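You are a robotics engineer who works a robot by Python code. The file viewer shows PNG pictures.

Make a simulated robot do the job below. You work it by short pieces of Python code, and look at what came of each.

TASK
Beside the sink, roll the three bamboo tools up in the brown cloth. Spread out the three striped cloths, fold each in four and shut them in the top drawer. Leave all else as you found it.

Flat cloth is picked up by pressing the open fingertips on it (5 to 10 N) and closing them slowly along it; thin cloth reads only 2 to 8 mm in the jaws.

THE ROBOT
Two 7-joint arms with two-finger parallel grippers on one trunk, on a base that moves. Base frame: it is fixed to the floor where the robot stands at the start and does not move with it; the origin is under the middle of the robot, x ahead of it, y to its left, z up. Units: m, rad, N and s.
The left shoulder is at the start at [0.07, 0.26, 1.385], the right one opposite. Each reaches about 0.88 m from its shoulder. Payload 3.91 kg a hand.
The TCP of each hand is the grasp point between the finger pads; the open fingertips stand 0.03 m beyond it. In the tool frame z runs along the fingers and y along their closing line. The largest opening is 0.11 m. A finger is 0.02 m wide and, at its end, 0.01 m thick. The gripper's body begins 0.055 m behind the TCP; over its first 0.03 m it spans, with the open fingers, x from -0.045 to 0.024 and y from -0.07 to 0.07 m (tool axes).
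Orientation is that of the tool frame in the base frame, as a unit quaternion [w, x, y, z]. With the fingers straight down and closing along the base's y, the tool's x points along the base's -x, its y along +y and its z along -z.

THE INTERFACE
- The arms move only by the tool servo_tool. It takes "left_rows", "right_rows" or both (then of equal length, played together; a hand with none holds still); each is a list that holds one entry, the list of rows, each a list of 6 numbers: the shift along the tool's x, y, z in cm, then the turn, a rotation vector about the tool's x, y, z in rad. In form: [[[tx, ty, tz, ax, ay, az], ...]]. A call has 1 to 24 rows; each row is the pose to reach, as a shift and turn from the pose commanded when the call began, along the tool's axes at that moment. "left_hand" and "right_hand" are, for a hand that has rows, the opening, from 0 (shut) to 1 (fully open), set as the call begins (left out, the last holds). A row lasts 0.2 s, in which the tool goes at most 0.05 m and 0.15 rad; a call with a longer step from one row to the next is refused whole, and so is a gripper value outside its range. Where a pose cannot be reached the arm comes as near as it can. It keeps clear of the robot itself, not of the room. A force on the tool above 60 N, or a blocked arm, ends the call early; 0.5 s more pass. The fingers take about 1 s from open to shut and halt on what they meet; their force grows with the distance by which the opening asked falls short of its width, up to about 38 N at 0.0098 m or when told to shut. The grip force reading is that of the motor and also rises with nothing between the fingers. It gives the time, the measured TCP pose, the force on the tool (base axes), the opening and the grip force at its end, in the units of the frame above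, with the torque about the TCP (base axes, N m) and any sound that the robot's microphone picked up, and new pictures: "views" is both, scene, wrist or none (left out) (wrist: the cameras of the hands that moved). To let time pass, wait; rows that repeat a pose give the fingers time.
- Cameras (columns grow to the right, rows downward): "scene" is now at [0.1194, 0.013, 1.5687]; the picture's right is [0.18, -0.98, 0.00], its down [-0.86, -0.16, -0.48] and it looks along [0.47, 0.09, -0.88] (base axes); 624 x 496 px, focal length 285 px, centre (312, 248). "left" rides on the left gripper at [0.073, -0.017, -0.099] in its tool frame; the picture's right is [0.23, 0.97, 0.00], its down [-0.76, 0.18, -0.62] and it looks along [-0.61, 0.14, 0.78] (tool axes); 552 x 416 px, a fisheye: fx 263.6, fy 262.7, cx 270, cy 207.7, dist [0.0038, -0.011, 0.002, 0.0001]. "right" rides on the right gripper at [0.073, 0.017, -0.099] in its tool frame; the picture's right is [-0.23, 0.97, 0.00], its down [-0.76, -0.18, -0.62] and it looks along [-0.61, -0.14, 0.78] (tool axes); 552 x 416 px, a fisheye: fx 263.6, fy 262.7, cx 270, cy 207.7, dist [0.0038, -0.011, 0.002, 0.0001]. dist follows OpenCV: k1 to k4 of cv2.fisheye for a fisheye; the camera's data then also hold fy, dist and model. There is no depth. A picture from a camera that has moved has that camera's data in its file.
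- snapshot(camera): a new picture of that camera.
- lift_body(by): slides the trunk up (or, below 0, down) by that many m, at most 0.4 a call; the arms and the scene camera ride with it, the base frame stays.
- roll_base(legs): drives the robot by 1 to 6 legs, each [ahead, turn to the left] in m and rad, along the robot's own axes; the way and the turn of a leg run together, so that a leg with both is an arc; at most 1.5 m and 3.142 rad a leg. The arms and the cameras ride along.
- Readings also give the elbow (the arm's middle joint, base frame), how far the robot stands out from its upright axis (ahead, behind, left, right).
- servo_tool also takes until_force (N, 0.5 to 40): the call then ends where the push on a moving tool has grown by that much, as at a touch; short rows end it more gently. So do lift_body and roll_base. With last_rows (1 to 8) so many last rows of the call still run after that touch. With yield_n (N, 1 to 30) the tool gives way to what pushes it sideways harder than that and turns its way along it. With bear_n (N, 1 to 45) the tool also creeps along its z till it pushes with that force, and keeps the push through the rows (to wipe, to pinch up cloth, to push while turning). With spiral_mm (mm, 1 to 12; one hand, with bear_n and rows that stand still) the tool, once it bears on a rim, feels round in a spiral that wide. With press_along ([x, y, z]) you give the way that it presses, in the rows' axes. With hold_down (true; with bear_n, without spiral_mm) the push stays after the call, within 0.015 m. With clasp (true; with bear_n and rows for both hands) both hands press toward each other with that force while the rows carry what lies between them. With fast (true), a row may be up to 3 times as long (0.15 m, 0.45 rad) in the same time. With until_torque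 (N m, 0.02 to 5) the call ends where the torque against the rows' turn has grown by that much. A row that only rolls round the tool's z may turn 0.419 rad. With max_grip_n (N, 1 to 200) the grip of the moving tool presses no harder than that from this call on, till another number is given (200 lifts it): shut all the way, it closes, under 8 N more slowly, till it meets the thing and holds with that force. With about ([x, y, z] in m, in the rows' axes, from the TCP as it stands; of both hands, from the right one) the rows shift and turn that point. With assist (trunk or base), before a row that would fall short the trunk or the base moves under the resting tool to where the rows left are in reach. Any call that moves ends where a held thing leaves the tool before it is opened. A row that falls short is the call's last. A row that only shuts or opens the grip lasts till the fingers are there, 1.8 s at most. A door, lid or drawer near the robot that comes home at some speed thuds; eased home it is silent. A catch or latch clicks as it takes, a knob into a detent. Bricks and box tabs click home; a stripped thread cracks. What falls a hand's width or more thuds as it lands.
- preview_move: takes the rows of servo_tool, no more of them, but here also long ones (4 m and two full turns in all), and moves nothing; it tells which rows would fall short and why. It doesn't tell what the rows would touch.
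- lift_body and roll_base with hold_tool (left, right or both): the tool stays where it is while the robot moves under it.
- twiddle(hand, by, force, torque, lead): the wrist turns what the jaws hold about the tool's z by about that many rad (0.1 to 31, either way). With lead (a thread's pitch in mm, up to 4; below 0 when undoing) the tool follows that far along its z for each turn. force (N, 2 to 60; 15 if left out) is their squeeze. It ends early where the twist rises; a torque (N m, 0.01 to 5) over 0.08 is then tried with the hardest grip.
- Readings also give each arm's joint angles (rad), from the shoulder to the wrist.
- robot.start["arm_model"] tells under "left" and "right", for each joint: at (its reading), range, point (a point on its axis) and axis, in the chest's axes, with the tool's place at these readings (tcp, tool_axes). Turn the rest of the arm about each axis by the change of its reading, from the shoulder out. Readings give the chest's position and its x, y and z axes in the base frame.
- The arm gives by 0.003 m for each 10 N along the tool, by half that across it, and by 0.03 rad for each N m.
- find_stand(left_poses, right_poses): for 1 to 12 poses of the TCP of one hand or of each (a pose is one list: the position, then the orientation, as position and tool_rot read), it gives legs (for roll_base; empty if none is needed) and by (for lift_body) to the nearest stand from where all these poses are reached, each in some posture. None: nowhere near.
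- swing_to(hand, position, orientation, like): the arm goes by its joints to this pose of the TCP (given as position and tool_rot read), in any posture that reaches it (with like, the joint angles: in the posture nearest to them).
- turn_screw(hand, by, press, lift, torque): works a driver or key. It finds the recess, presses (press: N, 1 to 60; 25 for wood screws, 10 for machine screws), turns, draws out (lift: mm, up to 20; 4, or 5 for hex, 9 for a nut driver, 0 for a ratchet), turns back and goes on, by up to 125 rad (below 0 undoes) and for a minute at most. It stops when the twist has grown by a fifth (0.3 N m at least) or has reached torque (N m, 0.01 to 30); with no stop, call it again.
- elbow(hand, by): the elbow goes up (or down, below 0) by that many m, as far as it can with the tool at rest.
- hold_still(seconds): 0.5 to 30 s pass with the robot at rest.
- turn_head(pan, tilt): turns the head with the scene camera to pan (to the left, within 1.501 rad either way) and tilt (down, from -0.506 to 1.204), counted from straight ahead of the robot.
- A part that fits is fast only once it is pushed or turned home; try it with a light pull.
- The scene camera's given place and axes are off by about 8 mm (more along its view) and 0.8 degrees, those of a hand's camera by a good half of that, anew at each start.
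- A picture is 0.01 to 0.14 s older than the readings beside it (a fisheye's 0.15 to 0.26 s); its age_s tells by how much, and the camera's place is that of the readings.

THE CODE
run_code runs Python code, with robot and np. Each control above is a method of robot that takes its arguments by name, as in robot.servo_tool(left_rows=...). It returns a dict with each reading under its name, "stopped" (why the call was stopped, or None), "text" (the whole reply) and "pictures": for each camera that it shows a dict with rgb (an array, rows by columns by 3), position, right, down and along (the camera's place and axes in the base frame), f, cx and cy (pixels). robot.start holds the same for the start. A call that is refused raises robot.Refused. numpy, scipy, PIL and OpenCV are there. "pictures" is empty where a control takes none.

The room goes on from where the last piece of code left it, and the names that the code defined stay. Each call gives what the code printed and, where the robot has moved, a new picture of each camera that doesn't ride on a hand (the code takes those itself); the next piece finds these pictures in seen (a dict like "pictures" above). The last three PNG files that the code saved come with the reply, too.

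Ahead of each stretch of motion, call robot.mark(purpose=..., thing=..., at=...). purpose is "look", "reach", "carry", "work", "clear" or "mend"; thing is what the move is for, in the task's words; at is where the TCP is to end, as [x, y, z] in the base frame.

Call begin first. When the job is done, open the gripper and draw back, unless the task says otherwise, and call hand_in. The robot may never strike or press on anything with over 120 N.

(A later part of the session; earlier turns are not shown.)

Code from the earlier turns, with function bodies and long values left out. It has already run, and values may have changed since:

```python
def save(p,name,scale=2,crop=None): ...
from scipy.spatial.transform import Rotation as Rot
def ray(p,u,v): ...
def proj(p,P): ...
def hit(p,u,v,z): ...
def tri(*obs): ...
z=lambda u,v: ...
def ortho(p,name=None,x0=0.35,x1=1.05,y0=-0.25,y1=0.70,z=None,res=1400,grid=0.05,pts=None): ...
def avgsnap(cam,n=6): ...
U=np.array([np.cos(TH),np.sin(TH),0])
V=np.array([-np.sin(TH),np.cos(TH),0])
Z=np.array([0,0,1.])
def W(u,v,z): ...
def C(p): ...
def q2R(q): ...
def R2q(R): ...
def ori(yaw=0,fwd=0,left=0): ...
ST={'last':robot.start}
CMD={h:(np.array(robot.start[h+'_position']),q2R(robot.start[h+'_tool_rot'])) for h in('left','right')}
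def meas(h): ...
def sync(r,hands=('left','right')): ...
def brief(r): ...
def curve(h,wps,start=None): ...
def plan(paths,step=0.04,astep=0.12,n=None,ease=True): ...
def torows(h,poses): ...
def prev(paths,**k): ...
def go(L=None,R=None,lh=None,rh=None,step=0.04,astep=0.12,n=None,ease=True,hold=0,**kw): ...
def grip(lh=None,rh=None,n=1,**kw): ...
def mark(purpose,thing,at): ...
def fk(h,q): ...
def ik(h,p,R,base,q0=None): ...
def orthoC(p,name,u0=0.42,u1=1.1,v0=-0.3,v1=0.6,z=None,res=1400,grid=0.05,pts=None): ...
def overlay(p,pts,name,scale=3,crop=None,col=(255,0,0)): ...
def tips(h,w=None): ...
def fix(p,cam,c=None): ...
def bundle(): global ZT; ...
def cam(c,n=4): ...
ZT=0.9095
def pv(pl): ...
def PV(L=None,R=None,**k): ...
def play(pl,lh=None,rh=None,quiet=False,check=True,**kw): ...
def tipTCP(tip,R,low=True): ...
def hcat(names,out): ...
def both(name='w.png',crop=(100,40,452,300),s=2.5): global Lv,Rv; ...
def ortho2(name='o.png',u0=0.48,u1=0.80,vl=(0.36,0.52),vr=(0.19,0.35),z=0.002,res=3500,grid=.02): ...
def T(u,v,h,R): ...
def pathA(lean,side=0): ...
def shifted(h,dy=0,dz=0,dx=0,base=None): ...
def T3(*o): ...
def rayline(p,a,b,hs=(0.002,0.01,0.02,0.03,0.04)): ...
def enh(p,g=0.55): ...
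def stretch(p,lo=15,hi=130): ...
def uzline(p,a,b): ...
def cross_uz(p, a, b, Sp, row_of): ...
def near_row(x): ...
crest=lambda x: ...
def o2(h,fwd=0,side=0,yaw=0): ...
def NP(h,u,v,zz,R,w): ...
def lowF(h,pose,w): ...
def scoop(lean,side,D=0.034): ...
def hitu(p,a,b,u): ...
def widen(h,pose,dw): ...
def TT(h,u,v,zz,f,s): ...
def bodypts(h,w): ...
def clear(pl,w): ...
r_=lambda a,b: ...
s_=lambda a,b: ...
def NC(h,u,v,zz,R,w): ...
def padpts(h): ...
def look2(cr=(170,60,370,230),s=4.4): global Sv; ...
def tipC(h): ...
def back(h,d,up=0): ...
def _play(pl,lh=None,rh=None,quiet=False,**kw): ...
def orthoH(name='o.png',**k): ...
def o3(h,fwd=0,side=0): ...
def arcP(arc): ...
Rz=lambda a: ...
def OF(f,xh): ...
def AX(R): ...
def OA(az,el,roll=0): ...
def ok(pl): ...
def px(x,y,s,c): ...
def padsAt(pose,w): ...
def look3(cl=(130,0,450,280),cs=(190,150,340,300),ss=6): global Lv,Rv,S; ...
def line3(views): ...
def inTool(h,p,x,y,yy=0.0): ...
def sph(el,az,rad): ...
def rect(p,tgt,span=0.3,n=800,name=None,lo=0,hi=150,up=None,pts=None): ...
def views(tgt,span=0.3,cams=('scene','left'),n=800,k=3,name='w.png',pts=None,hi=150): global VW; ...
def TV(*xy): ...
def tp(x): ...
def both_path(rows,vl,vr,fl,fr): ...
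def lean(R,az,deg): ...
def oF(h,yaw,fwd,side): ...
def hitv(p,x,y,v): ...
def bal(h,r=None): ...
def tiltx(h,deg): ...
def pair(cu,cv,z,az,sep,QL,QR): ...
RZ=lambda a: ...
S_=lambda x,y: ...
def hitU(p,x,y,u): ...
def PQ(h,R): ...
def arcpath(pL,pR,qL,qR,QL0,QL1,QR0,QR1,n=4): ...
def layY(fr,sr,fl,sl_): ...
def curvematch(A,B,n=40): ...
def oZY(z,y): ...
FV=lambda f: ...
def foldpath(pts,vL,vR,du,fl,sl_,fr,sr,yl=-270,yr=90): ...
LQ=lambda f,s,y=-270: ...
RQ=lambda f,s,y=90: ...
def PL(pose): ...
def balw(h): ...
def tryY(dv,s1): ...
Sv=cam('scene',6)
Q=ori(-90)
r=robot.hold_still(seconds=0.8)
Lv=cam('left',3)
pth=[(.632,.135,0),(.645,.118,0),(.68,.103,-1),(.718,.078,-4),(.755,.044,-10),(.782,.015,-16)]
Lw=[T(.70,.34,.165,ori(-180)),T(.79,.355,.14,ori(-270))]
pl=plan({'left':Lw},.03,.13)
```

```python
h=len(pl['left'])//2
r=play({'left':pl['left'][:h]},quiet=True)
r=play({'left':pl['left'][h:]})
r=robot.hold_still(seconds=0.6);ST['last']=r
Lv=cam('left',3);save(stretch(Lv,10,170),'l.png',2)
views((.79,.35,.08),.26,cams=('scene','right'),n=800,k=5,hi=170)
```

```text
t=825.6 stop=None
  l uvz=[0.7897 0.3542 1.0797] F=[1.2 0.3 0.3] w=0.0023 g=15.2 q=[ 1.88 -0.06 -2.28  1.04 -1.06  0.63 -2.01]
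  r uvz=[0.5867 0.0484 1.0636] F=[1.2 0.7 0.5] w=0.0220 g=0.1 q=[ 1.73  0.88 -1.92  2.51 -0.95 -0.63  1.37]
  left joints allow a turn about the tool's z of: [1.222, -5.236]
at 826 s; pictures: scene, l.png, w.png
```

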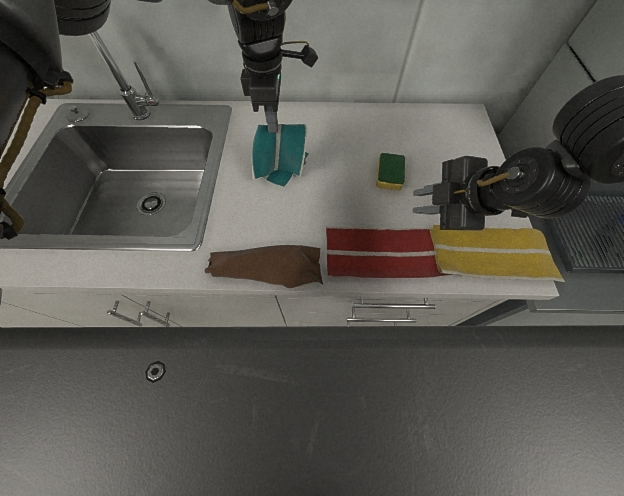

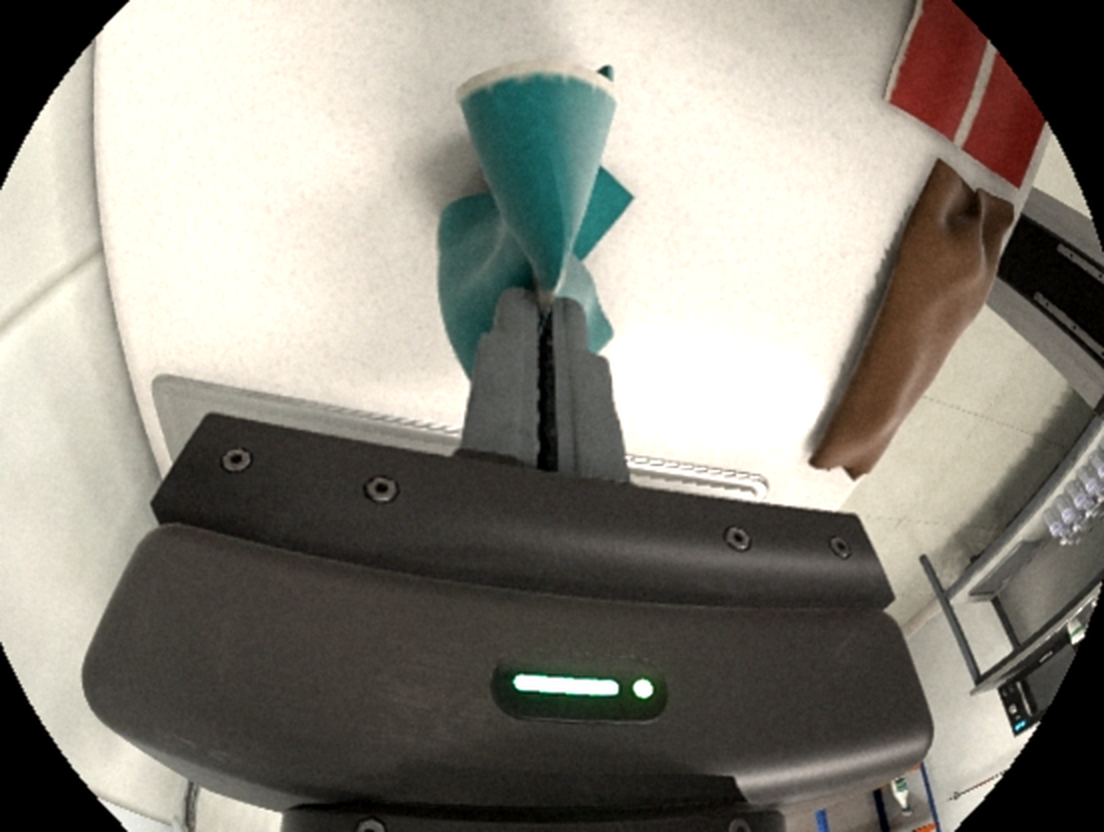

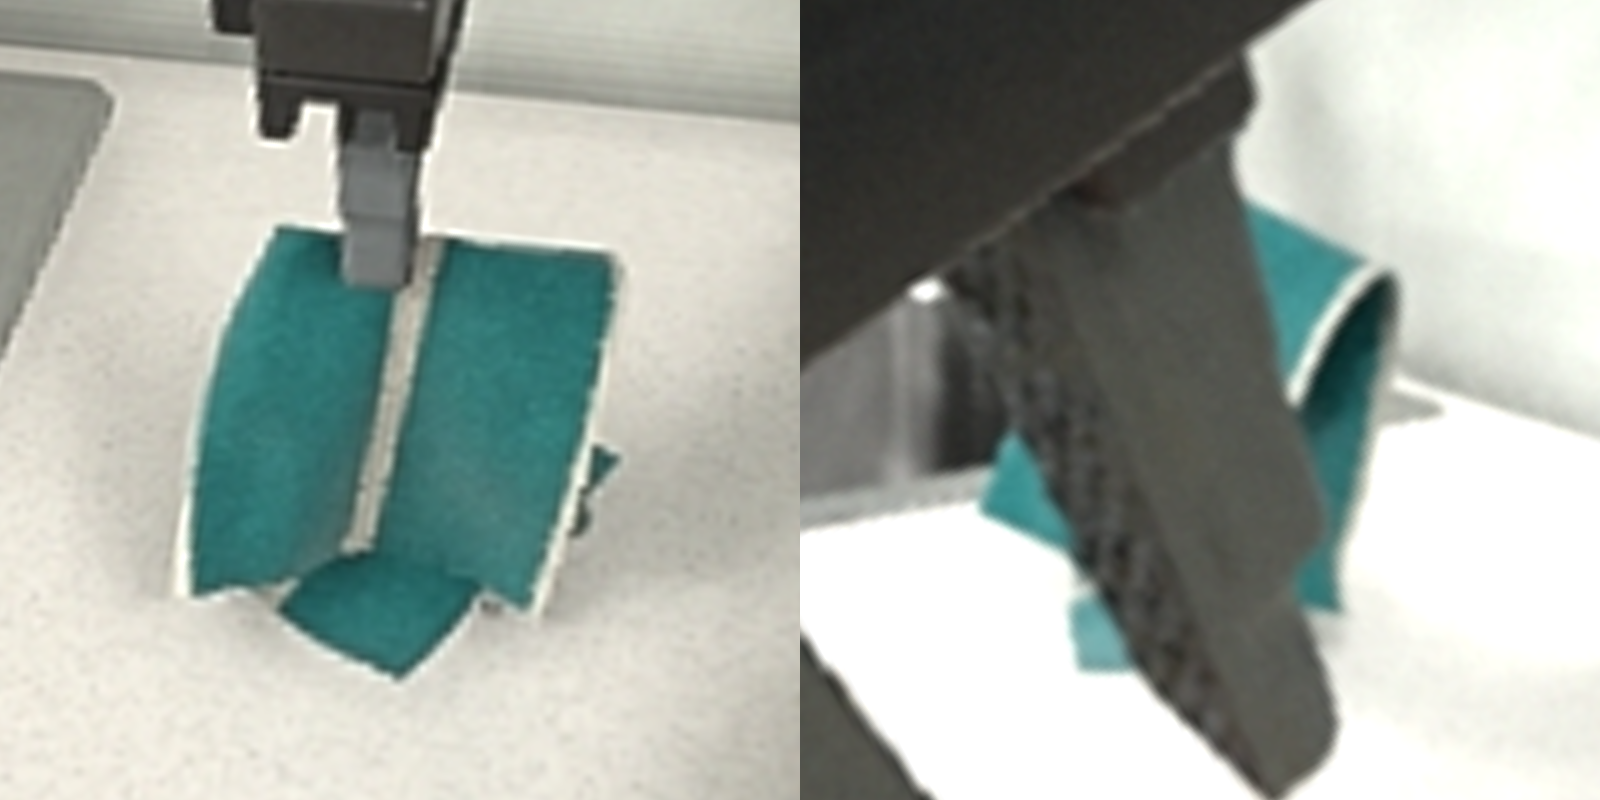

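```python
Sv=cam('scene',10);save(stretch(Sv,10,200),'s.png',5,(270,270,520,335))
for b in (.16,.2,.24):
  for pit in (20,35):
    Qh=FV(90-pit)*ori(90)
    ws=[(W(.62,-.02,1.0),FV(50)*ori(90)),(W(.39+b,.02,.84),Qh),(W(.455+b,.02,.81),Qh),(W(.36+b,.02,.81),Qh),(W(.28+b,.02,.81),Qh),(W(.24+b,.02,.81),Qh),(W(.2+b,.02,.81),Qh),(W(.16+b,.02,.81),Qh)]
    t=robot.preview_move(right_rows=[torows('right',ws)])['text'];print(b,pit,t[:230])
print([ (k,ST['last'][k]) for k in ST['last'] if k not in('text','pictures') and not k.startswith(('left','right'))])
```

```text
0.16 20 right hand would fall short: row 2, 4, 5, 6, 7, 8 (row 2: joint 3, 6 at its end (1 is at the shoulder); short by 0.012 m and 0.035 rad; another posture of the arm reaches the last pose; with assist the robot looks for a place from
0.16 35 right hand would fall short: row 3, 5, 6, 7, 8 (row 3: joint 3, 5 at its end (1 is at the shoulder); short by 0.015 m and 0.0 rad; another posture of the arm reaches the last pose; with assist the robot looks for a place from whic
0.2 20 right hand would fall short: row 5, 6, 7, 8 (row 5: joint 3, 6 at its end (1 is at the shoulder); short by 0.071 m and 0.0 rad; another posture of the arm reaches the last pose; with assist the robot looks for a place from which t
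0.2 35 right hand would fall short: row 3, 4, 6, 7, 8 (row 3: joint 3, 5 at its end (1 is at the shoulder); short by 0.047 m and 0.0 rad; another posture of the arm reaches the last pose; with assist the robot looks for a place from whic
0.24 20 right hand would fall short: row 3, 5, 6, 7, 8 (row 3: joint 3, 5 at its end (1 is at the shoulder); short by 0.035 m and 0.0 rad; another posture of the arm reaches the last pose; with assist the robot looks for a place from whic
0.24 35 right hand would fall short: row 2, 3, 4, 7, 8 (row 2: joint 3, 5 at its end (1 is at the shoulder); short by 0.022 m and 0.017 rad; another posture of the arm reaches the last pose; with assist the robot looks for a place from wh
[('stopped', None), ('time_s', 826.3), ('trunk travel left (down, up)', [-0.821, 0.119]), ('robot x, y, heading', [0.117, 0.2687, 0.152]), ('stands out', [0.7, 0.28, 0.33, 0.61]), ('chest position', [0.1158, 0.2707, 1.3119]), ('chest axes', [[0.9879, 0.1554, -0.0002], [-0.1554, 0.9879, 0.0002], [0.0002, -0.0001, 1.0]]), ('head pan, tilt', [0.002, 1.098])]
at 826 s; pictures: scene, s.png
```

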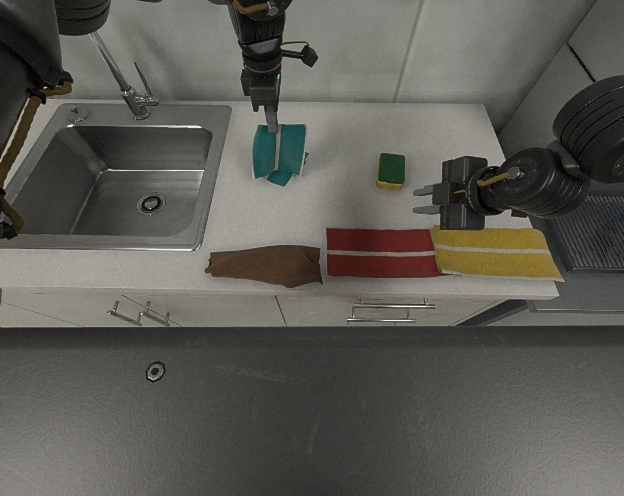

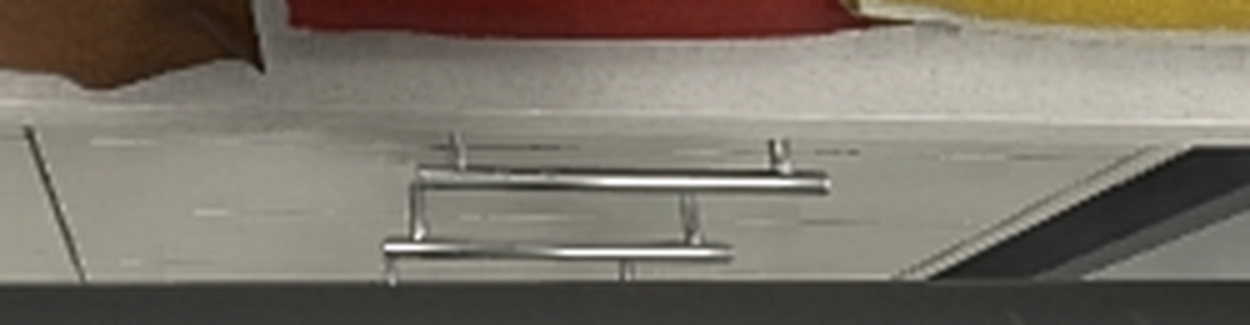

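```python
from scipy.optimize import least_squares
AM={h:{k:np.array(v) for k,v in robot.start['arm_model'][h].items()} for h in('left','right')}
def FK(h,q,chest=None,pts=False):
    m=AM[h];Rm=np.eye(3);t=np.zeros(3);P=[]
    for i in range(7):
        a=m['axis'][i]/np.linalg.norm(m['axis'][i]);p=m['point'][i];P.append(Rm@p+t)
        Ri=Rot.from_rotvec(a*(q[i]-m['at'][i])).as_matrix()
        t=t+Rm@(p-Ri@p);Rm=Rm@Ri
    cp,cR=chest or CH()
    pos=cp+cR@(Rm@m['tcp']+t);Rr=cR@Rm@m['tool_axes'].T
    if pts: return pos,Rot.from_matrix(Rr),[cp+cR@x for x in P]
    return pos,Rot.from_matrix(Rr)
def CH(db=0,dz=0,dv=0):
    r=ST['last'];return np.array(r['chest position'])-U*db+Z*dz+V*dv,np.array(r['chest axes']).T
qk=[k for k in ST['last'] if 'joint' in k];print(qk)
def QJ(h): return np.array(ST['last'][[k for k in ST['last'] if k.startswith(h) and 'joint' in k and 'allow' not in k][0]])
for h in('left','right'):
    p,R=FK(h,QJ(h));print(h,(p-meas(h)[0]).round(4),(R.inv()*meas(h)[1]).magnitude())
def IK(h,pose,q0,chest,w=0.01,mg=0.08):
    rg=AM[h]['range'];lo=rg[:,0]+mg;hi=rg[:,1]-mg;q0=np.clip(q0,lo+1e-4,hi-1e-4)
    def f(q):
        p,R=FK(h,q,chest);return np.r_[(p-pose[0])*10,(pose[1].inv()*R).as_rotvec()*2,(q-q0)*w]
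    s=least_squares(f,q0,bounds=(lo,hi));e=f(s.x)
    return s.x,np.linalg.norm(e[:3])/10,np.linalg.norm(e[3:6])/2
for yaw in (90,270):
  for pit in (20,):
    Qh=FV(90-pit)*ori(yaw);q=np.array([0.1,0.3,-0.2,1.2,0,0,1.5 if yaw==90 else -1.5])
    for u in (.39,.455,.36,.28,.2,.16):
        q,e1,e2=IK('right',(W(u,.04,.81),Qh),q,CH(.2))
        print(yaw,pit,u,q.round(2),round(e1,3),round(e2,3),C(FK('right',q,CH(.2),True)[2][3]).round(2))
```

```text
['left_joint angles', 'right_joint angles']
left [-0.0001 -0.0007 -0.    ] 0.0009860244096132767
right [-0.0003 -0.      0.0002] 0.0006124554069005451
90 20 0.39 [-0.2   0.38 -0.77  1.78  0.76 -0.3  -1.33] 0.0 0.0 [-0.02 -0.13  0.95]
90 20 0.455 [-0.05  0.35 -0.73  1.66  0.67 -0.35 -1.26] 0.0 0.0 [ 0.03 -0.12  0.95]
90 20 0.36 [-0.26  0.38 -0.77  1.82  0.79 -0.27 -1.36] 0.0 0.0 [-0.04 -0.13  0.96]
90 20 0.28 [-0.44  0.4  -0.82  1.9   0.88 -0.14 -1.41] 0.0 0.0 [-0.1  -0.14  0.98]
90 20 0.2 [-0.6   0.42 -0.87  1.92  0.95  0.02 -1.42] 0.0 0.0 [-0.15 -0.14  1.01]
90 20 0.16 [-0.68  0.42 -0.89  1.91  0.99  0.11 -1.41] 0.0 0.0 [-0.18 -0.14  1.02]
270 20 0.39 [ 1.02  0.26 -2.45  1.74 -1.07 -1.93 -1.18] 0.0 0.0 [ 0.33 -0.08  1.1 ]
270 20 0.455 [ 1.08  0.15 -2.49  1.55 -1.39 -1.76 -0.82] 0.003 0.019 [ 0.35 -0.04  1.11]
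270 20 0.36 [ 1.03  0.27 -2.49  1.82 -0.9  -1.93 -1.33] 0.005 0.049 [ 0.33 -0.08  1.1 ]
270 20 0.28 [ 0.98  0.31 -2.49  1.97 -0.76 -1.93 -1.49] 0.023 0.205 [ 0.32 -0.1   1.09]
270 20 0.2 [ 0.9   0.34 -2.49  2.07 -0.71 -1.93 -1.56] 0.04 0.358 [ 0.3  -0.11  1.07]
270 20 0.16 [ 0.85  0.34 -2.49  2.1  -0.7  -1.93 -1.58] 0.048 0.431 [ 0.28 -0.11  1.05]
at 826 s; pictures: none, as the robot has not moved
```

```python
ch=CH(.2);q0=QJ('right')
Qh=FV(70)*ori(90)
for upre in (.33,.36):
  q1,_,_=IK('right',(W(upre,.05,.845),Qh),np.array([-0.2,0.38,-0.77,1.78,0.76,-0.3,-1.33]),ch);print(q1.round(2))
  for s in np.linspace(0,1,9):
    p,R,P=FK('right',q0+(q1-q0)*s,ch,True)
    print(round(s,2),C(p+R.apply([0,0,.03])).round(3),C(P[3]).round(2),C(P[4]).round(2),clear({'right':[(p,R)]},.04))
# transitions by servo rows with the elbow going down
print(robot.preview_move(right_rows=[torows('right',[(W(.36+.2,.05,.845),Qh)])])['text'])
```

```text
[-0.34  0.38 -0.8   1.99  0.86 -0.3  -1.49]
0.0 [0.401 0.059 1.04 ] [ 0.29 -0.27  1.34] [ 0.31 -0.05  1.29] {'right': (0.1378, 0.2134)}
0.12 [0.372 0.151 1.018] [ 0.31 -0.26  1.28] [ 0.32 -0.02  1.24] {'right': (0.1314, 0.1738)}
0.25 [0.349 0.229 1.019] [ 0.31 -0.24  1.21] [ 0.32 -0.    1.19] {'right': (0.1448, 0.1487)}
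0.38 [0.345 0.284 1.034] [ 0.29 -0.22  1.13] [0.3  0.01 1.13] {'right': (0.1602, 0.1354)}
0.5 [0.363 0.308 1.046] [ 0.24 -0.2   1.07] [0.28 0.03 1.08] {'right': (0.1521, 0.1168)}
0.62 [0.396 0.294 1.037] [ 0.18 -0.18  1.01] [0.25 0.04 1.03] {'right': (0.1206, 0.0934)}
0.75 [0.422 0.242 0.994] [ 0.1  -0.16  0.98] [0.2  0.05 0.98] {'right': (0.0681, 0.0846)}
0.88 [0.418 0.157 0.92 ] [ 0.02 -0.15  0.96] [0.14 0.05 0.94] {'right': (0.0417, 0.1134)}
1.0 [0.358 0.05  0.835] [-0.07 -0.13  0.97] [0.07 0.05 0.91] {'right': (0.0908, 0.157)}
[-0.27  0.38 -0.78  1.95  0.83 -0.35 -1.47]
0.0 [0.401 0.059 1.04 ] [ 0.29 -0.27  1.34] [ 0.31 -0.05  1.29] {'right': (0.1378, 0.2134)}
0.12 [0.378 0.15  1.021] [ 0.31 -0.26  1.28] [ 0.32 -0.02  1.24] {'right': (0.1315, 0.175)}
0.25 [0.361 0.227 1.023] [ 0.31 -0.24  1.21] [ 0.32 -0.    1.19] {'right': (0.1419, 0.1495)}
0.38 [0.361 0.282 1.038] [ 0.29 -0.22  1.14] [0.31 0.02 1.14] {'right': (0.1507, 0.1297)}
0.5 [0.382 0.305 1.049] [ 0.25 -0.2   1.07] [0.29 0.03 1.09] {'right': (0.1413, 0.1086)}
0.62 [0.416 0.291 1.039] [ 0.19 -0.18  1.02] [0.26 0.04 1.04] {'right': (0.1118, 0.0823)}
0.75 [0.445 0.24  0.997] [ 0.12 -0.16  0.98] [0.22 0.05 0.99] {'right': (0.06, 0.0653)}
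0.88 [0.443 0.156 0.923] [ 0.04 -0.14  0.96] [0.17 0.05 0.95] {'right': (0.0172, 0.0892)}
1.0 [0.388 0.05  0.835] [-0.05 -0.13  0.96] [0.1  0.05 0.91] {'right': (0.0608, 0.1273)}
right hand would fall short: row 1 (row 1: the arm can't take that pose from this posture; short by 0.132 m and 0.454 rad; another posture of the arm reaches the last pose; with assist the robot looks for a place from which the rows are in reach)
at 826 s; pictures: scene
```

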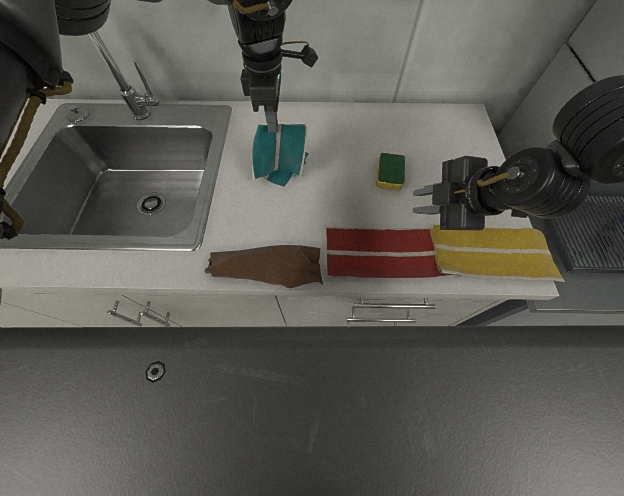

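```python
b=.2
for psi in (25,35,45):
  for pit in (20,30):
   for yaw in (90,):
    Qh=RZ(psi)*FV(90-pit)*ori(yaw);zz=Qh.apply([0,0,1])
    g=W(.455+b,.04,.812)
    ws=[(W(.56,.0,.98),RZ(psi*.6)*FV(45)*ori(yaw)),(g-zz*.07,Qh),(g,Qh)]+[(g-U*d,Qh) for d in (.05,.1,.15,.2,.25,.3)]
    t=robot.preview_move(right_rows=[torows('right',ws)])['text'];print(psi,pit,yaw,t[:170])
```

```text
25 20 90 right hand would fall short: row 1 (row 1: joint 3, 4 at its end (1 is at the shoulder); short by 0.067 m and 0.244 rad; another posture of the arm reaches the last pose;
25 30 90 right hand would fall short: row 1 (row 1: joint 3, 4 at its end (1 is at the shoulder); short by 0.067 m and 0.244 rad; another posture of the arm reaches the last pose;
35 20 90 every row is in reach
35 30 90 every row is in reach
45 20 90 every row is in reach
45 30 90 every row is in reach
at 826 s; pictures: scene
```

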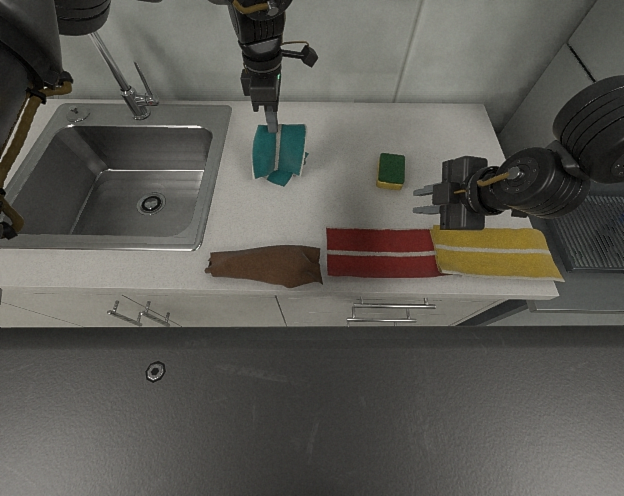

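```python
mark('carry','teal striped cloth',T(.60,.355,.25,ori(-270))[0])
r=go(L=[T(.80,.355,.25,FV(4)*ori(-270))],step=.025)
mark('reach','top drawer',W(.455,.05,.812))
r=robot.roll_base(legs=[[-0.2,0]]);sync(r);print(r['stopped'],r['robot x, y, heading'],tipC('left'),tipC('right'))
Sv2=cam('scene',10);save(stretch(Sv2,10,200),'s.png',3.5,(220,170,560,335))
```

```text
t=828.0 stop=None
  l uvz=[0.7984 0.3553 1.1893] F=[0.8 0.3 0.2] w=0.0023 g=15.5 q=[ 2.07 -0.07 -2.28  1.03 -1.13  0.74 -2.06]
  r uvz=[0.5869 0.0487 1.0636] F=[1.3 0.7 0.4] w=0.0220 g=0.1 q=[ 1.73  0.88 -1.92  2.51 -0.95 -0.63  1.37]
  left joints allow a turn about the tool's z of: [1.222, -5.236]
None [-0.0759, 0.2387, 0.157] [0.6045 0.353  0.249 ] [0.4069 0.056  0.1296]
at 832 s; pictures: scene, s.png
```

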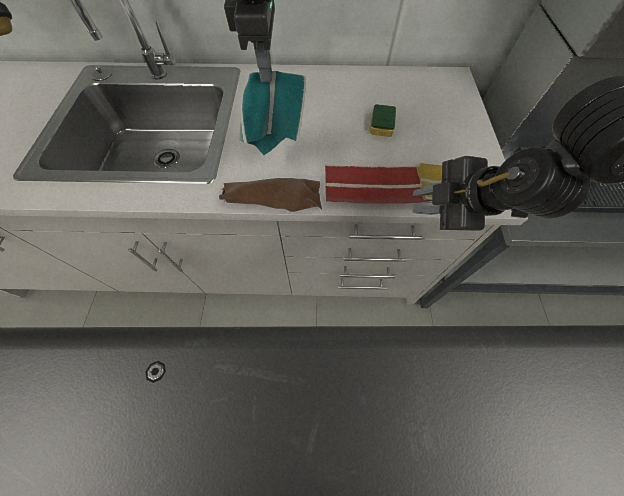

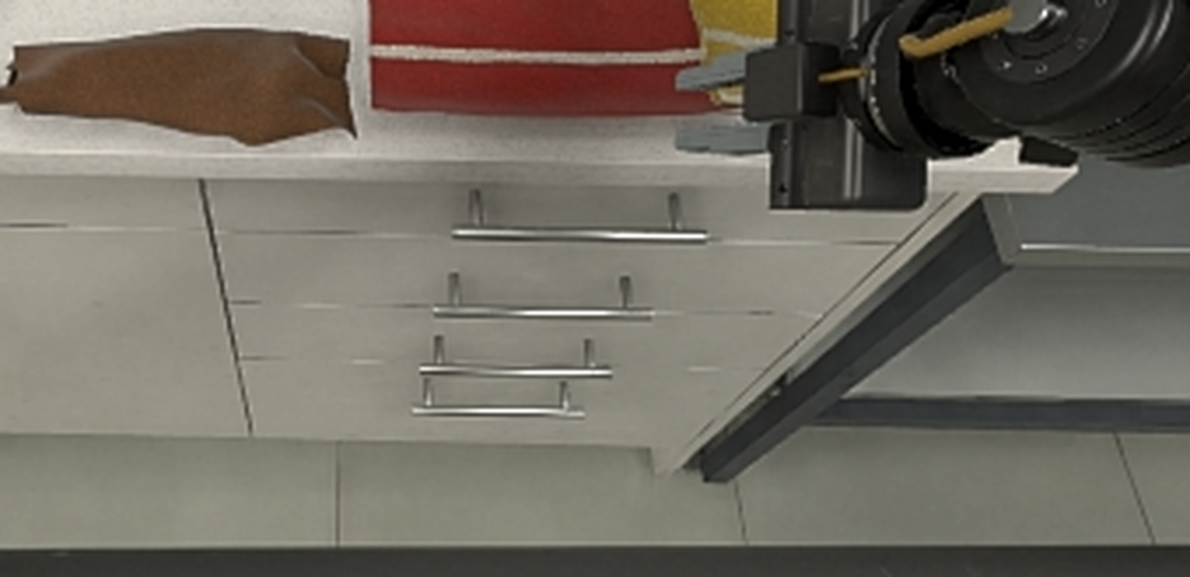

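```python
A=lambda x,y:(Sv,270+x/5,270+y/5);B=lambda x,y:(Sv2,220+x/3.5,170+y/3.5)
for nm,a,b_ in [('bar L',(417,176),(453,234)),('bar R',(830,183),(707,238)),('post L',(456,130),(475,191)),('post R',(778,140),(673,196)),('bar2 L',(384,247),(433,310)),('bar2 R',(733,255),(653,315)),('roll',(263,72),(355,137)),('seam',(28,127),(202,180))]:
    X,e=tri(A(*a),B(*b_));print(nm,C(X).round(4),e)
for nm,q in [('seam bottom L',(215,231)),('seam bottom R',(895,242)),('top R',(950,195))]:
    print(nm,C(hitU(Sv2,220+q[0]/3.5,170+q[1]/3.5,0.492)).round(3))
orthoC(stretch(Sv2,10,190),'o.png',0.42,0.90,-0.3,0.56,z=ZT+.002,res=1500,grid=.05)
```

```text
bar L [0.464 0.16  0.795] [0.0002, 0.0002]
bar R [ 0.4635 -0.0422  0.7985] [0.0008, 0.0008]
post L [0.4703 0.149  0.8503] [0.0002, 0.0002]
post R [0.4674 0.0016 0.8537] [0.0004, 0.0004]
bar2 L [0.4604 0.1624 0.6591] [0.0002, 0.0002]
bar2 R [ 0.4594 -0.0389  0.6611] [0.0004, 0.0004]
roll [0.4751 0.241  0.9108] [0.0005, 0.0005]
seam [0.4603 0.3485 0.8735] [0.0037, 0.0037]
seam bottom L [ 0.535  0.29  -0.167]
seam bottom R [ 0.458 -0.285 -0.161]
top R [ 0.458 -0.289 -0.085]
at 832 s; pictures: o.png
```

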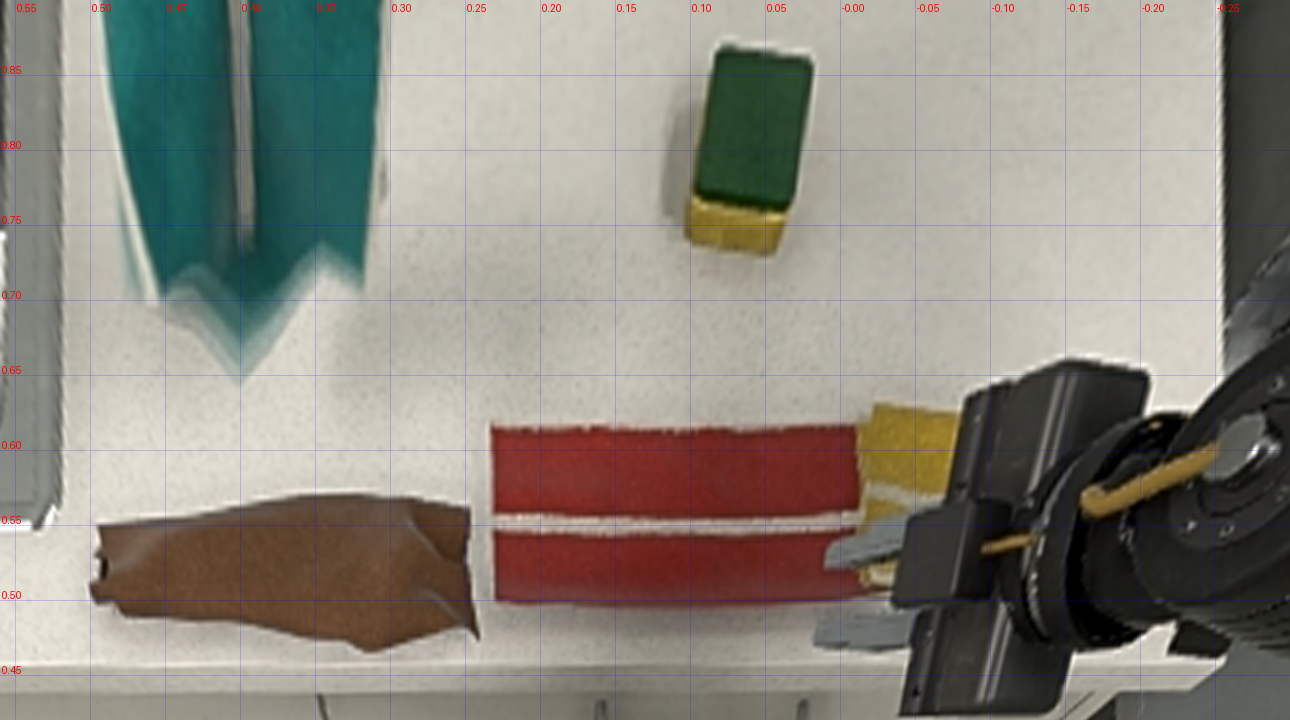

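```python
print(C(hit(Sv2,220+475/3.5,170+191/3.5,0.80)).round(3),C(hit(Sv2,220+673/3.5,170+196/3.5,0.80)).round(3))
Qh=FV(-20)*RZ(36)*FV(90)*ori(90);zz=Qh.apply([0,0,1]);print(AX(Qh))
def slabclear(h,ps,w):
    B_,nf=bodypts(h,w);m=9
    for p,R in ps:
        X=R.apply(B_)+p;du=0.458-X@U;dz=np.maximum(X[:,2]-ZT,0.879-X[:,2])
        dd=np.where((du>0)&(dz>0),np.hypot(du,dz),np.maximum(du,dz));m=min(m,dd.min())
    return round(m,4)
g=W(.462,.055,.80)-zz*.008
ws=[(W(.36,.01,.97),RZ(22)*FV(48)*ori(90)),(g-zz*.085+Z*.01,Qh),(g-zz*.05,Qh)]
pl=plan({'right':ws},.035,.12);print(len(pl['right']),slabclear('right',pl['right'],.045),slabclear('right',[(g,Qh)],.045),pv({'right':pl['right']+[(g,Qh)]+[(g-U*d,Qh) for d in (.1,.2,.3)]})['text'][:300])
r=play(pl,rh=.045)
views((.462,.055,.80-ZT),.2,cams=('scene','right'),n=800,k=5,hi=190,pts=[W(.462,v,.80) for v in (0,.055,.11)])
```

```text
[0.502 0.141 0.8  ] [ 0.501 -0.019  0.8  ]
[[ 0.55 -0.81 -0.2 ]
 [-0.34 -0.   -0.94]
 [ 0.76  0.59 -0.28]]
11 0.0346 0.0067 right hand would fall short: row 2, 3, 4 (row 2: joint 3, 4 at its end (1 is at the shoulder); short by 0.028 m and 0.105 rad; another posture of the arm reaches the last pose; with assist the robot looks for a place from which the rows are in reach)
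Traceback (most recent call last):
  File "code340", line 12, in <module>
    r=play(pl,rh=.045)
  File "code19", line 6, in play
    if 'every row is in reach' not in t: raise RuntimeError(t)
                                         ^^^^^^^^^^^^^^^^^^^^^
RuntimeError: right hand would fall short: row 2, 3, 4 (row 2: joint 3, 4 at its end (1 is at the shoulder); short by 0.028 m and 0.105 rad; another posture of the arm reaches the last pose; with assist the robot looks for a place from which the rows are in reach)
at 833 s; pictures: scene
```

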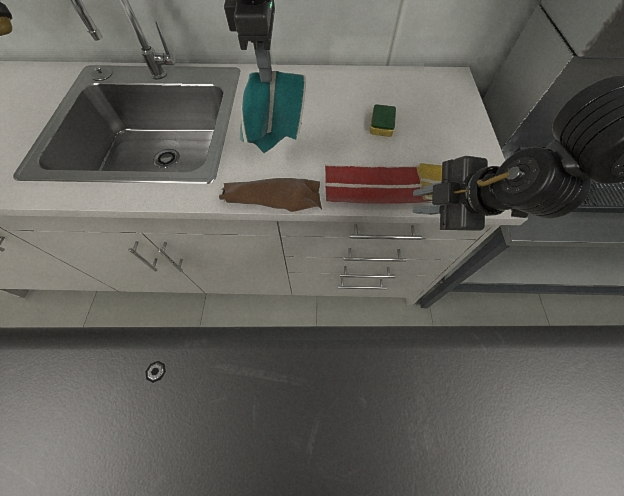

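```python
Qh=FV(-12)*RZ(36)*FV(90)*ori(90);zz=Qh.apply([0,0,1])
g=W(.462,.055,.80)-zz*.008
ws=[(W(.385,.03,.94),RZ(20)*FV(40)*ori(90)),(g-zz*.075+Z*.02,RZ(-3)*FV(-8)*Qh),(g-zz*.05,Qh)]
pl=plan({'right':ws},.035,.12);print(len(pl['right']),slabclear('right',pl['right'],.045),slabclear('right',[(g,Qh)],.045),pv({'right':pl['right']+[(g,Qh)]+[(g-U*d,Qh) for d in (.1,.2,.3)]})['text'][:300])
r=play(pl,rh=.045)
views((.462,.055,.80-ZT),.2,cams=('scene','right'),n=800,k=5,hi=190,pts=[W(.462,v,.80) for v in (0,.055,.11)])
```

```text
12 0.0278 0.0177 every row is in reach
t=836.0 stop=None
  l uvz=[0.6017 0.3528 1.1889] F=[1.2 0.4 0.1] w=0.0023 g=15.3 q=[ 2.07 -0.06 -2.28  1.04 -1.13  0.74 -2.05]
  r uvz=[0.415  0.0212 0.8102] F=[1.3 0.7 0.5] w=0.0452 g=0.1 q=[ 0.35  0.81 -1.58  1.52  0.79  0.14 -0.59]
  right joints allow a turn about the tool's z of: [4.712, -2.618]
at 836 s; pictures: scene, w.png
```

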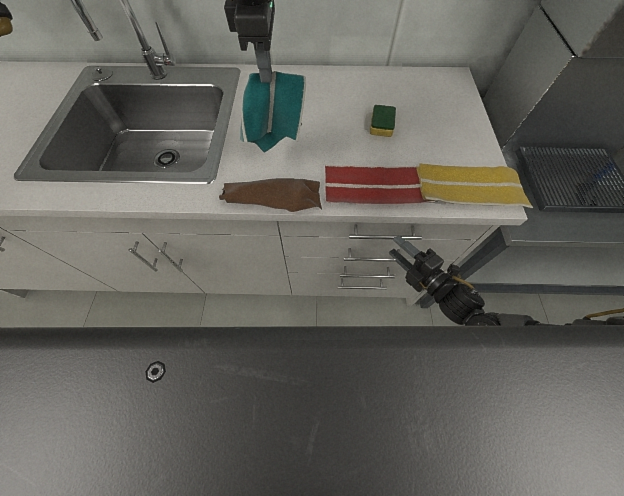

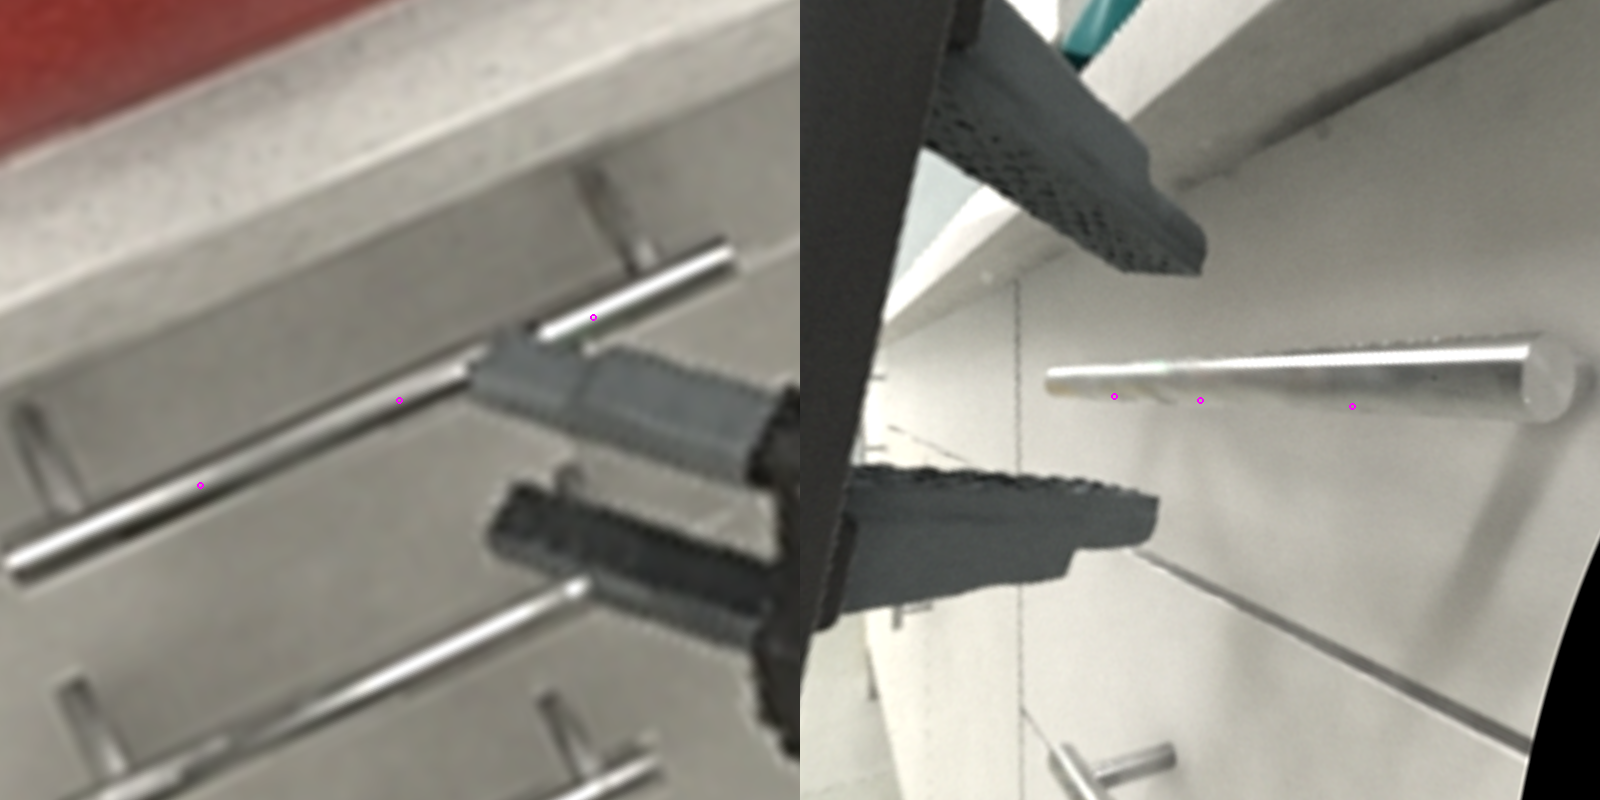

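```python
print(TV((733,255),(1548,382)),TV((10,573),(1048,381)))
xR=TV((733,255),(1548,382))[0];HU,HZ=xR[0],xR[2]+ZT;print(HU,HZ)
g=W(HU,.055,HZ)-zz*.006
mark('reach','top drawer',g)
r=go(R=[(g,Qh)],step=.015)
r=grip(rh=0,n=5,max_grip_n=30,check=False)
print(r['right_grip_width'],r['right_contact_force'])
```

```text
(array([ 0.4599, -0.039 , -0.1048]), [0.0004, 0.0004]) (array([ 0.4569,  0.1623, -0.1043]), [0.0004, 0.0004])
0.4599 0.8047
t=837.6 stop=None
  l uvz=[0.6017 0.3529 1.1889] F=[1.1 0.6 0.4] w=0.0023 g=14.9 q=[ 2.07 -0.06 -2.28  1.04 -1.13  0.74 -2.05]
  r uvz=[0.4548 0.0514 0.8065] F=[1.2 0.6 0.6] w=0.0452 g=0.1 q=[ 0.41  0.72 -1.55  1.44  0.72  0.11 -0.57]
  right joints allow a turn about the tool's z of: [4.712, -2.793]
t=839.7 stop=None
  l uvz=[0.6017 0.353  1.1889] F=[ 0.8  0.5 -0.1] w=0.0023 g=15.4 q=[ 2.07 -0.06 -2.28  1.04 -1.13  0.74 -2.05]
  r uvz=[0.4545 0.0511 0.8063] F=[1.  1.  1.2] w=0.0118 g=31.6 q=[ 0.41  0.72 -1.54  1.44  0.72  0.11 -0.57]
  right joints allow a turn about the tool's z of: [4.712, -2.793]
0.0118 [0.9, 1.1, 1.2]
at 840 s; pictures: scene
```

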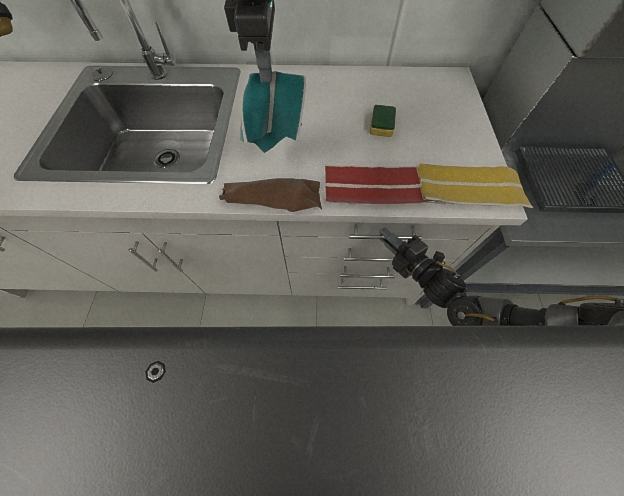

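```python
dpull=-(U+0.008*V);p0=CMD['right'][0];G0=p0.copy()
ds=np.cumsum([.004,.008,.012,.016]+[.02]*8+[.014,.008])
mark('work','open the top drawer',p0+dpull*.3)
r=play({'right':[(p0+dpull*d,Qh) for d in ds]},yield_n=8)
print(r['text'][:300]);print(C(meas('right')[0]-G0))
Sv2=cam('scene',6);save(stretch(Sv2,10,200),'s.png',3.5,(220,170,560,335))
```

```text
t=843.0 stop=None
  l uvz=[0.6022 0.3535 1.1885] F=[1.1 0.7 0.2] w=0.0023 g=15.3 q=[ 2.07 -0.06 -2.28  1.04 -1.13  0.74 -2.05]
  r uvz=[0.234  0.0507 0.8064] F=[5.7 5.  0.7] w=0.0118 g=31.0 q=[-0.01  0.81 -1.62  1.73  1.03  0.22 -0.93]
  right joints allow a turn about the tool's z of: [4.014, -2.094]
time_s: 843.0
left_position: [0.55, 0.4302, 1.1885]
left_tool_rot: [-0.024, 0.754, -0.656, 0.021]
left_contact_force: [1.0, 0.8, 0.2]
left_moment: [-0.11, 0.16, 0.02]
left_grip_width: 0.0023
left_grasp_force: 15.3
left_joint angles: [2.066, -0.065, -2.281, 1.037, -1.133, 0.735, -2.053]
left_elbow: [
[-0.2212 -0.0008  0.0007]
at 844 s; pictures: scene, s.png
```

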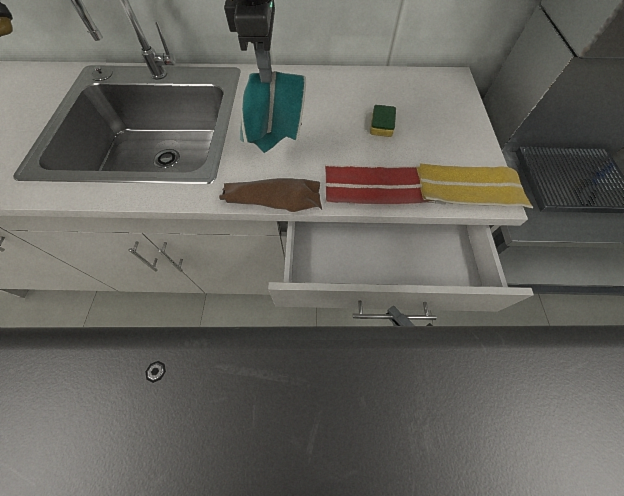

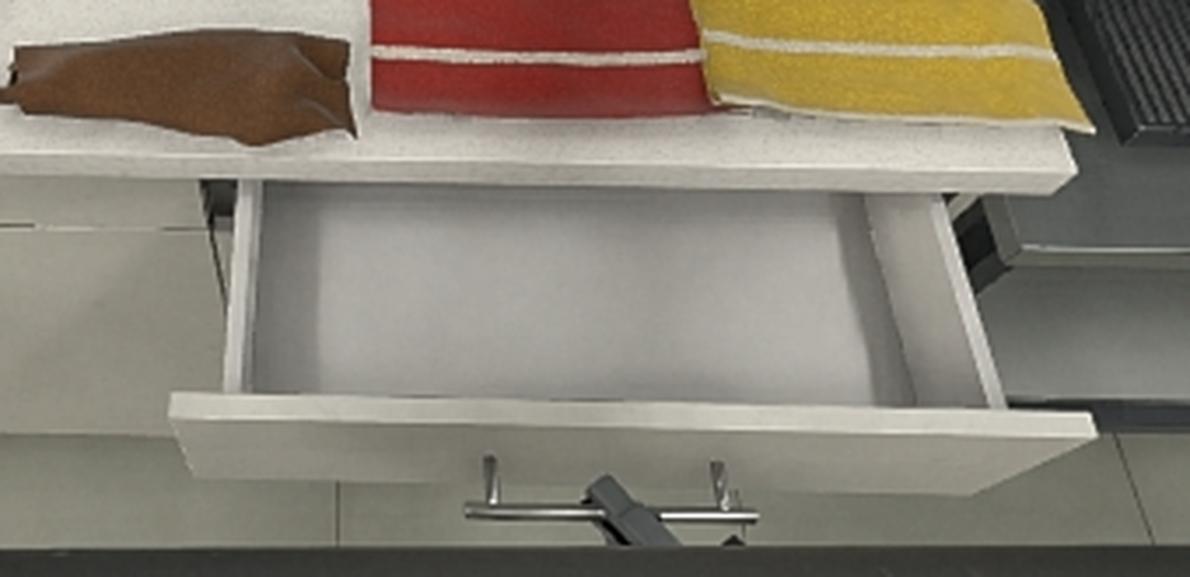

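```python
p0=meas('right')[0];CMD['right']=(p0,Qh)
ps=[(p0-U*d+V*.0003,Qh) for d in np.arange(1,14)*.01]
print(pv({'right':ps})['text'][:300])
r=play({'right':ps},yield_n=8,until_force=12)
print(r['stopped'],C(meas('right')[0]-G0))
```

```text
every row is in reach
t=849.4 stop=None
  l uvz=[0.602  0.3533 1.1886] F=[1.  0.6 0.1] w=0.0023 g=14.7 q=[ 2.07 -0.06 -2.28  1.04 -1.13  0.74 -2.05]
  r uvz=[0.1038 0.0505 0.8064] F=[5.5 1.9 3.2] w=0.0118 g=31.4 q=[-0.27  0.77 -1.65  1.69  1.18  0.4  -1.03]
  right joints allow a turn about the tool's z of: [4.189, -1.92]
None [-0.3513 -0.001   0.0007]
at 849 s; pictures: scene
```

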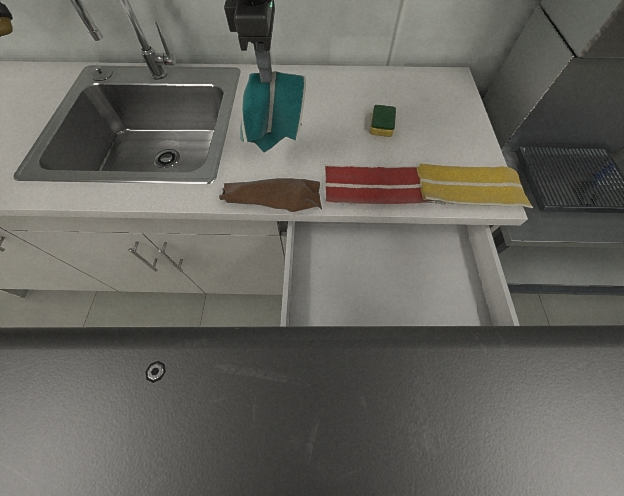

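```python
def hitP(p,x,y,u=None,v=None):
    o=np.array(p['position']);d=np.array(p['along'])+np.array(p['right'])*(x-p['cx'])/p['f']+np.array(p['down'])*(y-p['cy'])/p['f']
    n,c=(U,u) if u is not None else (V,v)
    return C(o+d*(c-o@n)/(d@n)).round(3)
b_=lambda x,y:(220+x/3.5,170+y/3.5)
for nm,q in [('front TL',(170,416)),('front BL',(192,478)),('front TR',(1097,436)),('front BR',(972,494))]: print(nm,hitP(Sv2,*b_(*q),u=.281))
for z in (.873,):
    print('inner top',C(hit(Sv2,*b_(172,393),z)).round(3),C(hit(Sv2,*b_(1088,413),z)).round(3))
for z in (.84,.85,.86):
    print(z,'left wall',[C(hit(Sv2,*b_(*q),z)).round(3) for q in [(226,385),(243,385),(238,182),(252,182)]],'right wall',[C(hit(Sv2,*b_(*q),z)).round(3) for q in [(990,405),(1004,405),(932,197),(944,197)]])
for z in (.735,.745,.755):
    print(z,'floor R',[C(hit(Sv2,*b_(*q),z)).round(3) for q in [(916,403),(864,197)]],'floor L',[C(hit(Sv2,*b_(*q),z)).round(3) for q in [(252,390),(263,185)]])
save(stretch(cam('right',4),10,200),'r.png',2)
```

```text
front TL [0.281 0.36  0.87 ]
front BL [0.281 0.362 0.722]
front TR [ 0.281 -0.237  0.875]
front BR [ 0.281 -0.24   0.731]
inner top [0.296 0.359 0.873] [ 0.297 -0.238  0.873]
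0.84 left wall [array([0.315, 0.328, 0.84 ]), array([0.315, 0.316, 0.84 ]), array([0.481, 0.33 , 0.84 ]), array([0.482, 0.319, 0.84 ])] right wall [array([ 0.313, -0.198,  0.84 ]), array([ 0.314, -0.208,  0.84 ]), array([ 0.481, -0.201,  0.84 ]), array([ 0.481, -0.21 ,  0.84 ])]
0.85 left wall [array([0.311, 0.327, 0.85 ]), array([0.311, 0.315, 0.85 ]), array([0.475, 0.329, 0.85 ]), array([0.475, 0.318, 0.85 ])] right wall [array([ 0.31 , -0.191,  0.85 ]), array([ 0.31 , -0.201,  0.85 ]), array([ 0.474, -0.194,  0.85 ]), array([ 0.475, -0.203,  0.85 ])]
0.86 left wall [array([0.307, 0.326, 0.86 ]), array([0.308, 0.314, 0.86 ]), array([0.469, 0.328, 0.86 ]), array([0.469, 0.317, 0.86 ])] right wall [array([ 0.306, -0.184,  0.86 ]), array([ 0.306, -0.194,  0.86 ]), array([ 0.468, -0.187,  0.86 ]), array([ 0.468, -0.196,  0.86 ])]
0.735 floor R [array([ 0.353, -0.213,  0.735]), array([ 0.546, -0.214,  0.735])] floor L [array([0.351, 0.318, 0.735]), array([0.545, 0.32 , 0.735])]
0.745 floor R [array([ 0.349, -0.206,  0.745]), array([ 0.539, -0.208,  0.745])] floor L [array([0.347, 0.318, 0.745]), array([0.539, 0.319, 0.745])]
0.755 floor R [array([ 0.345, -0.2  ,  0.755]), array([ 0.533, -0.202,  0.755])] floor L [array([0.343, 0.317, 0.755]), array([0.532, 0.318, 0.755])]
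at 849 s; pictures: r.png
```

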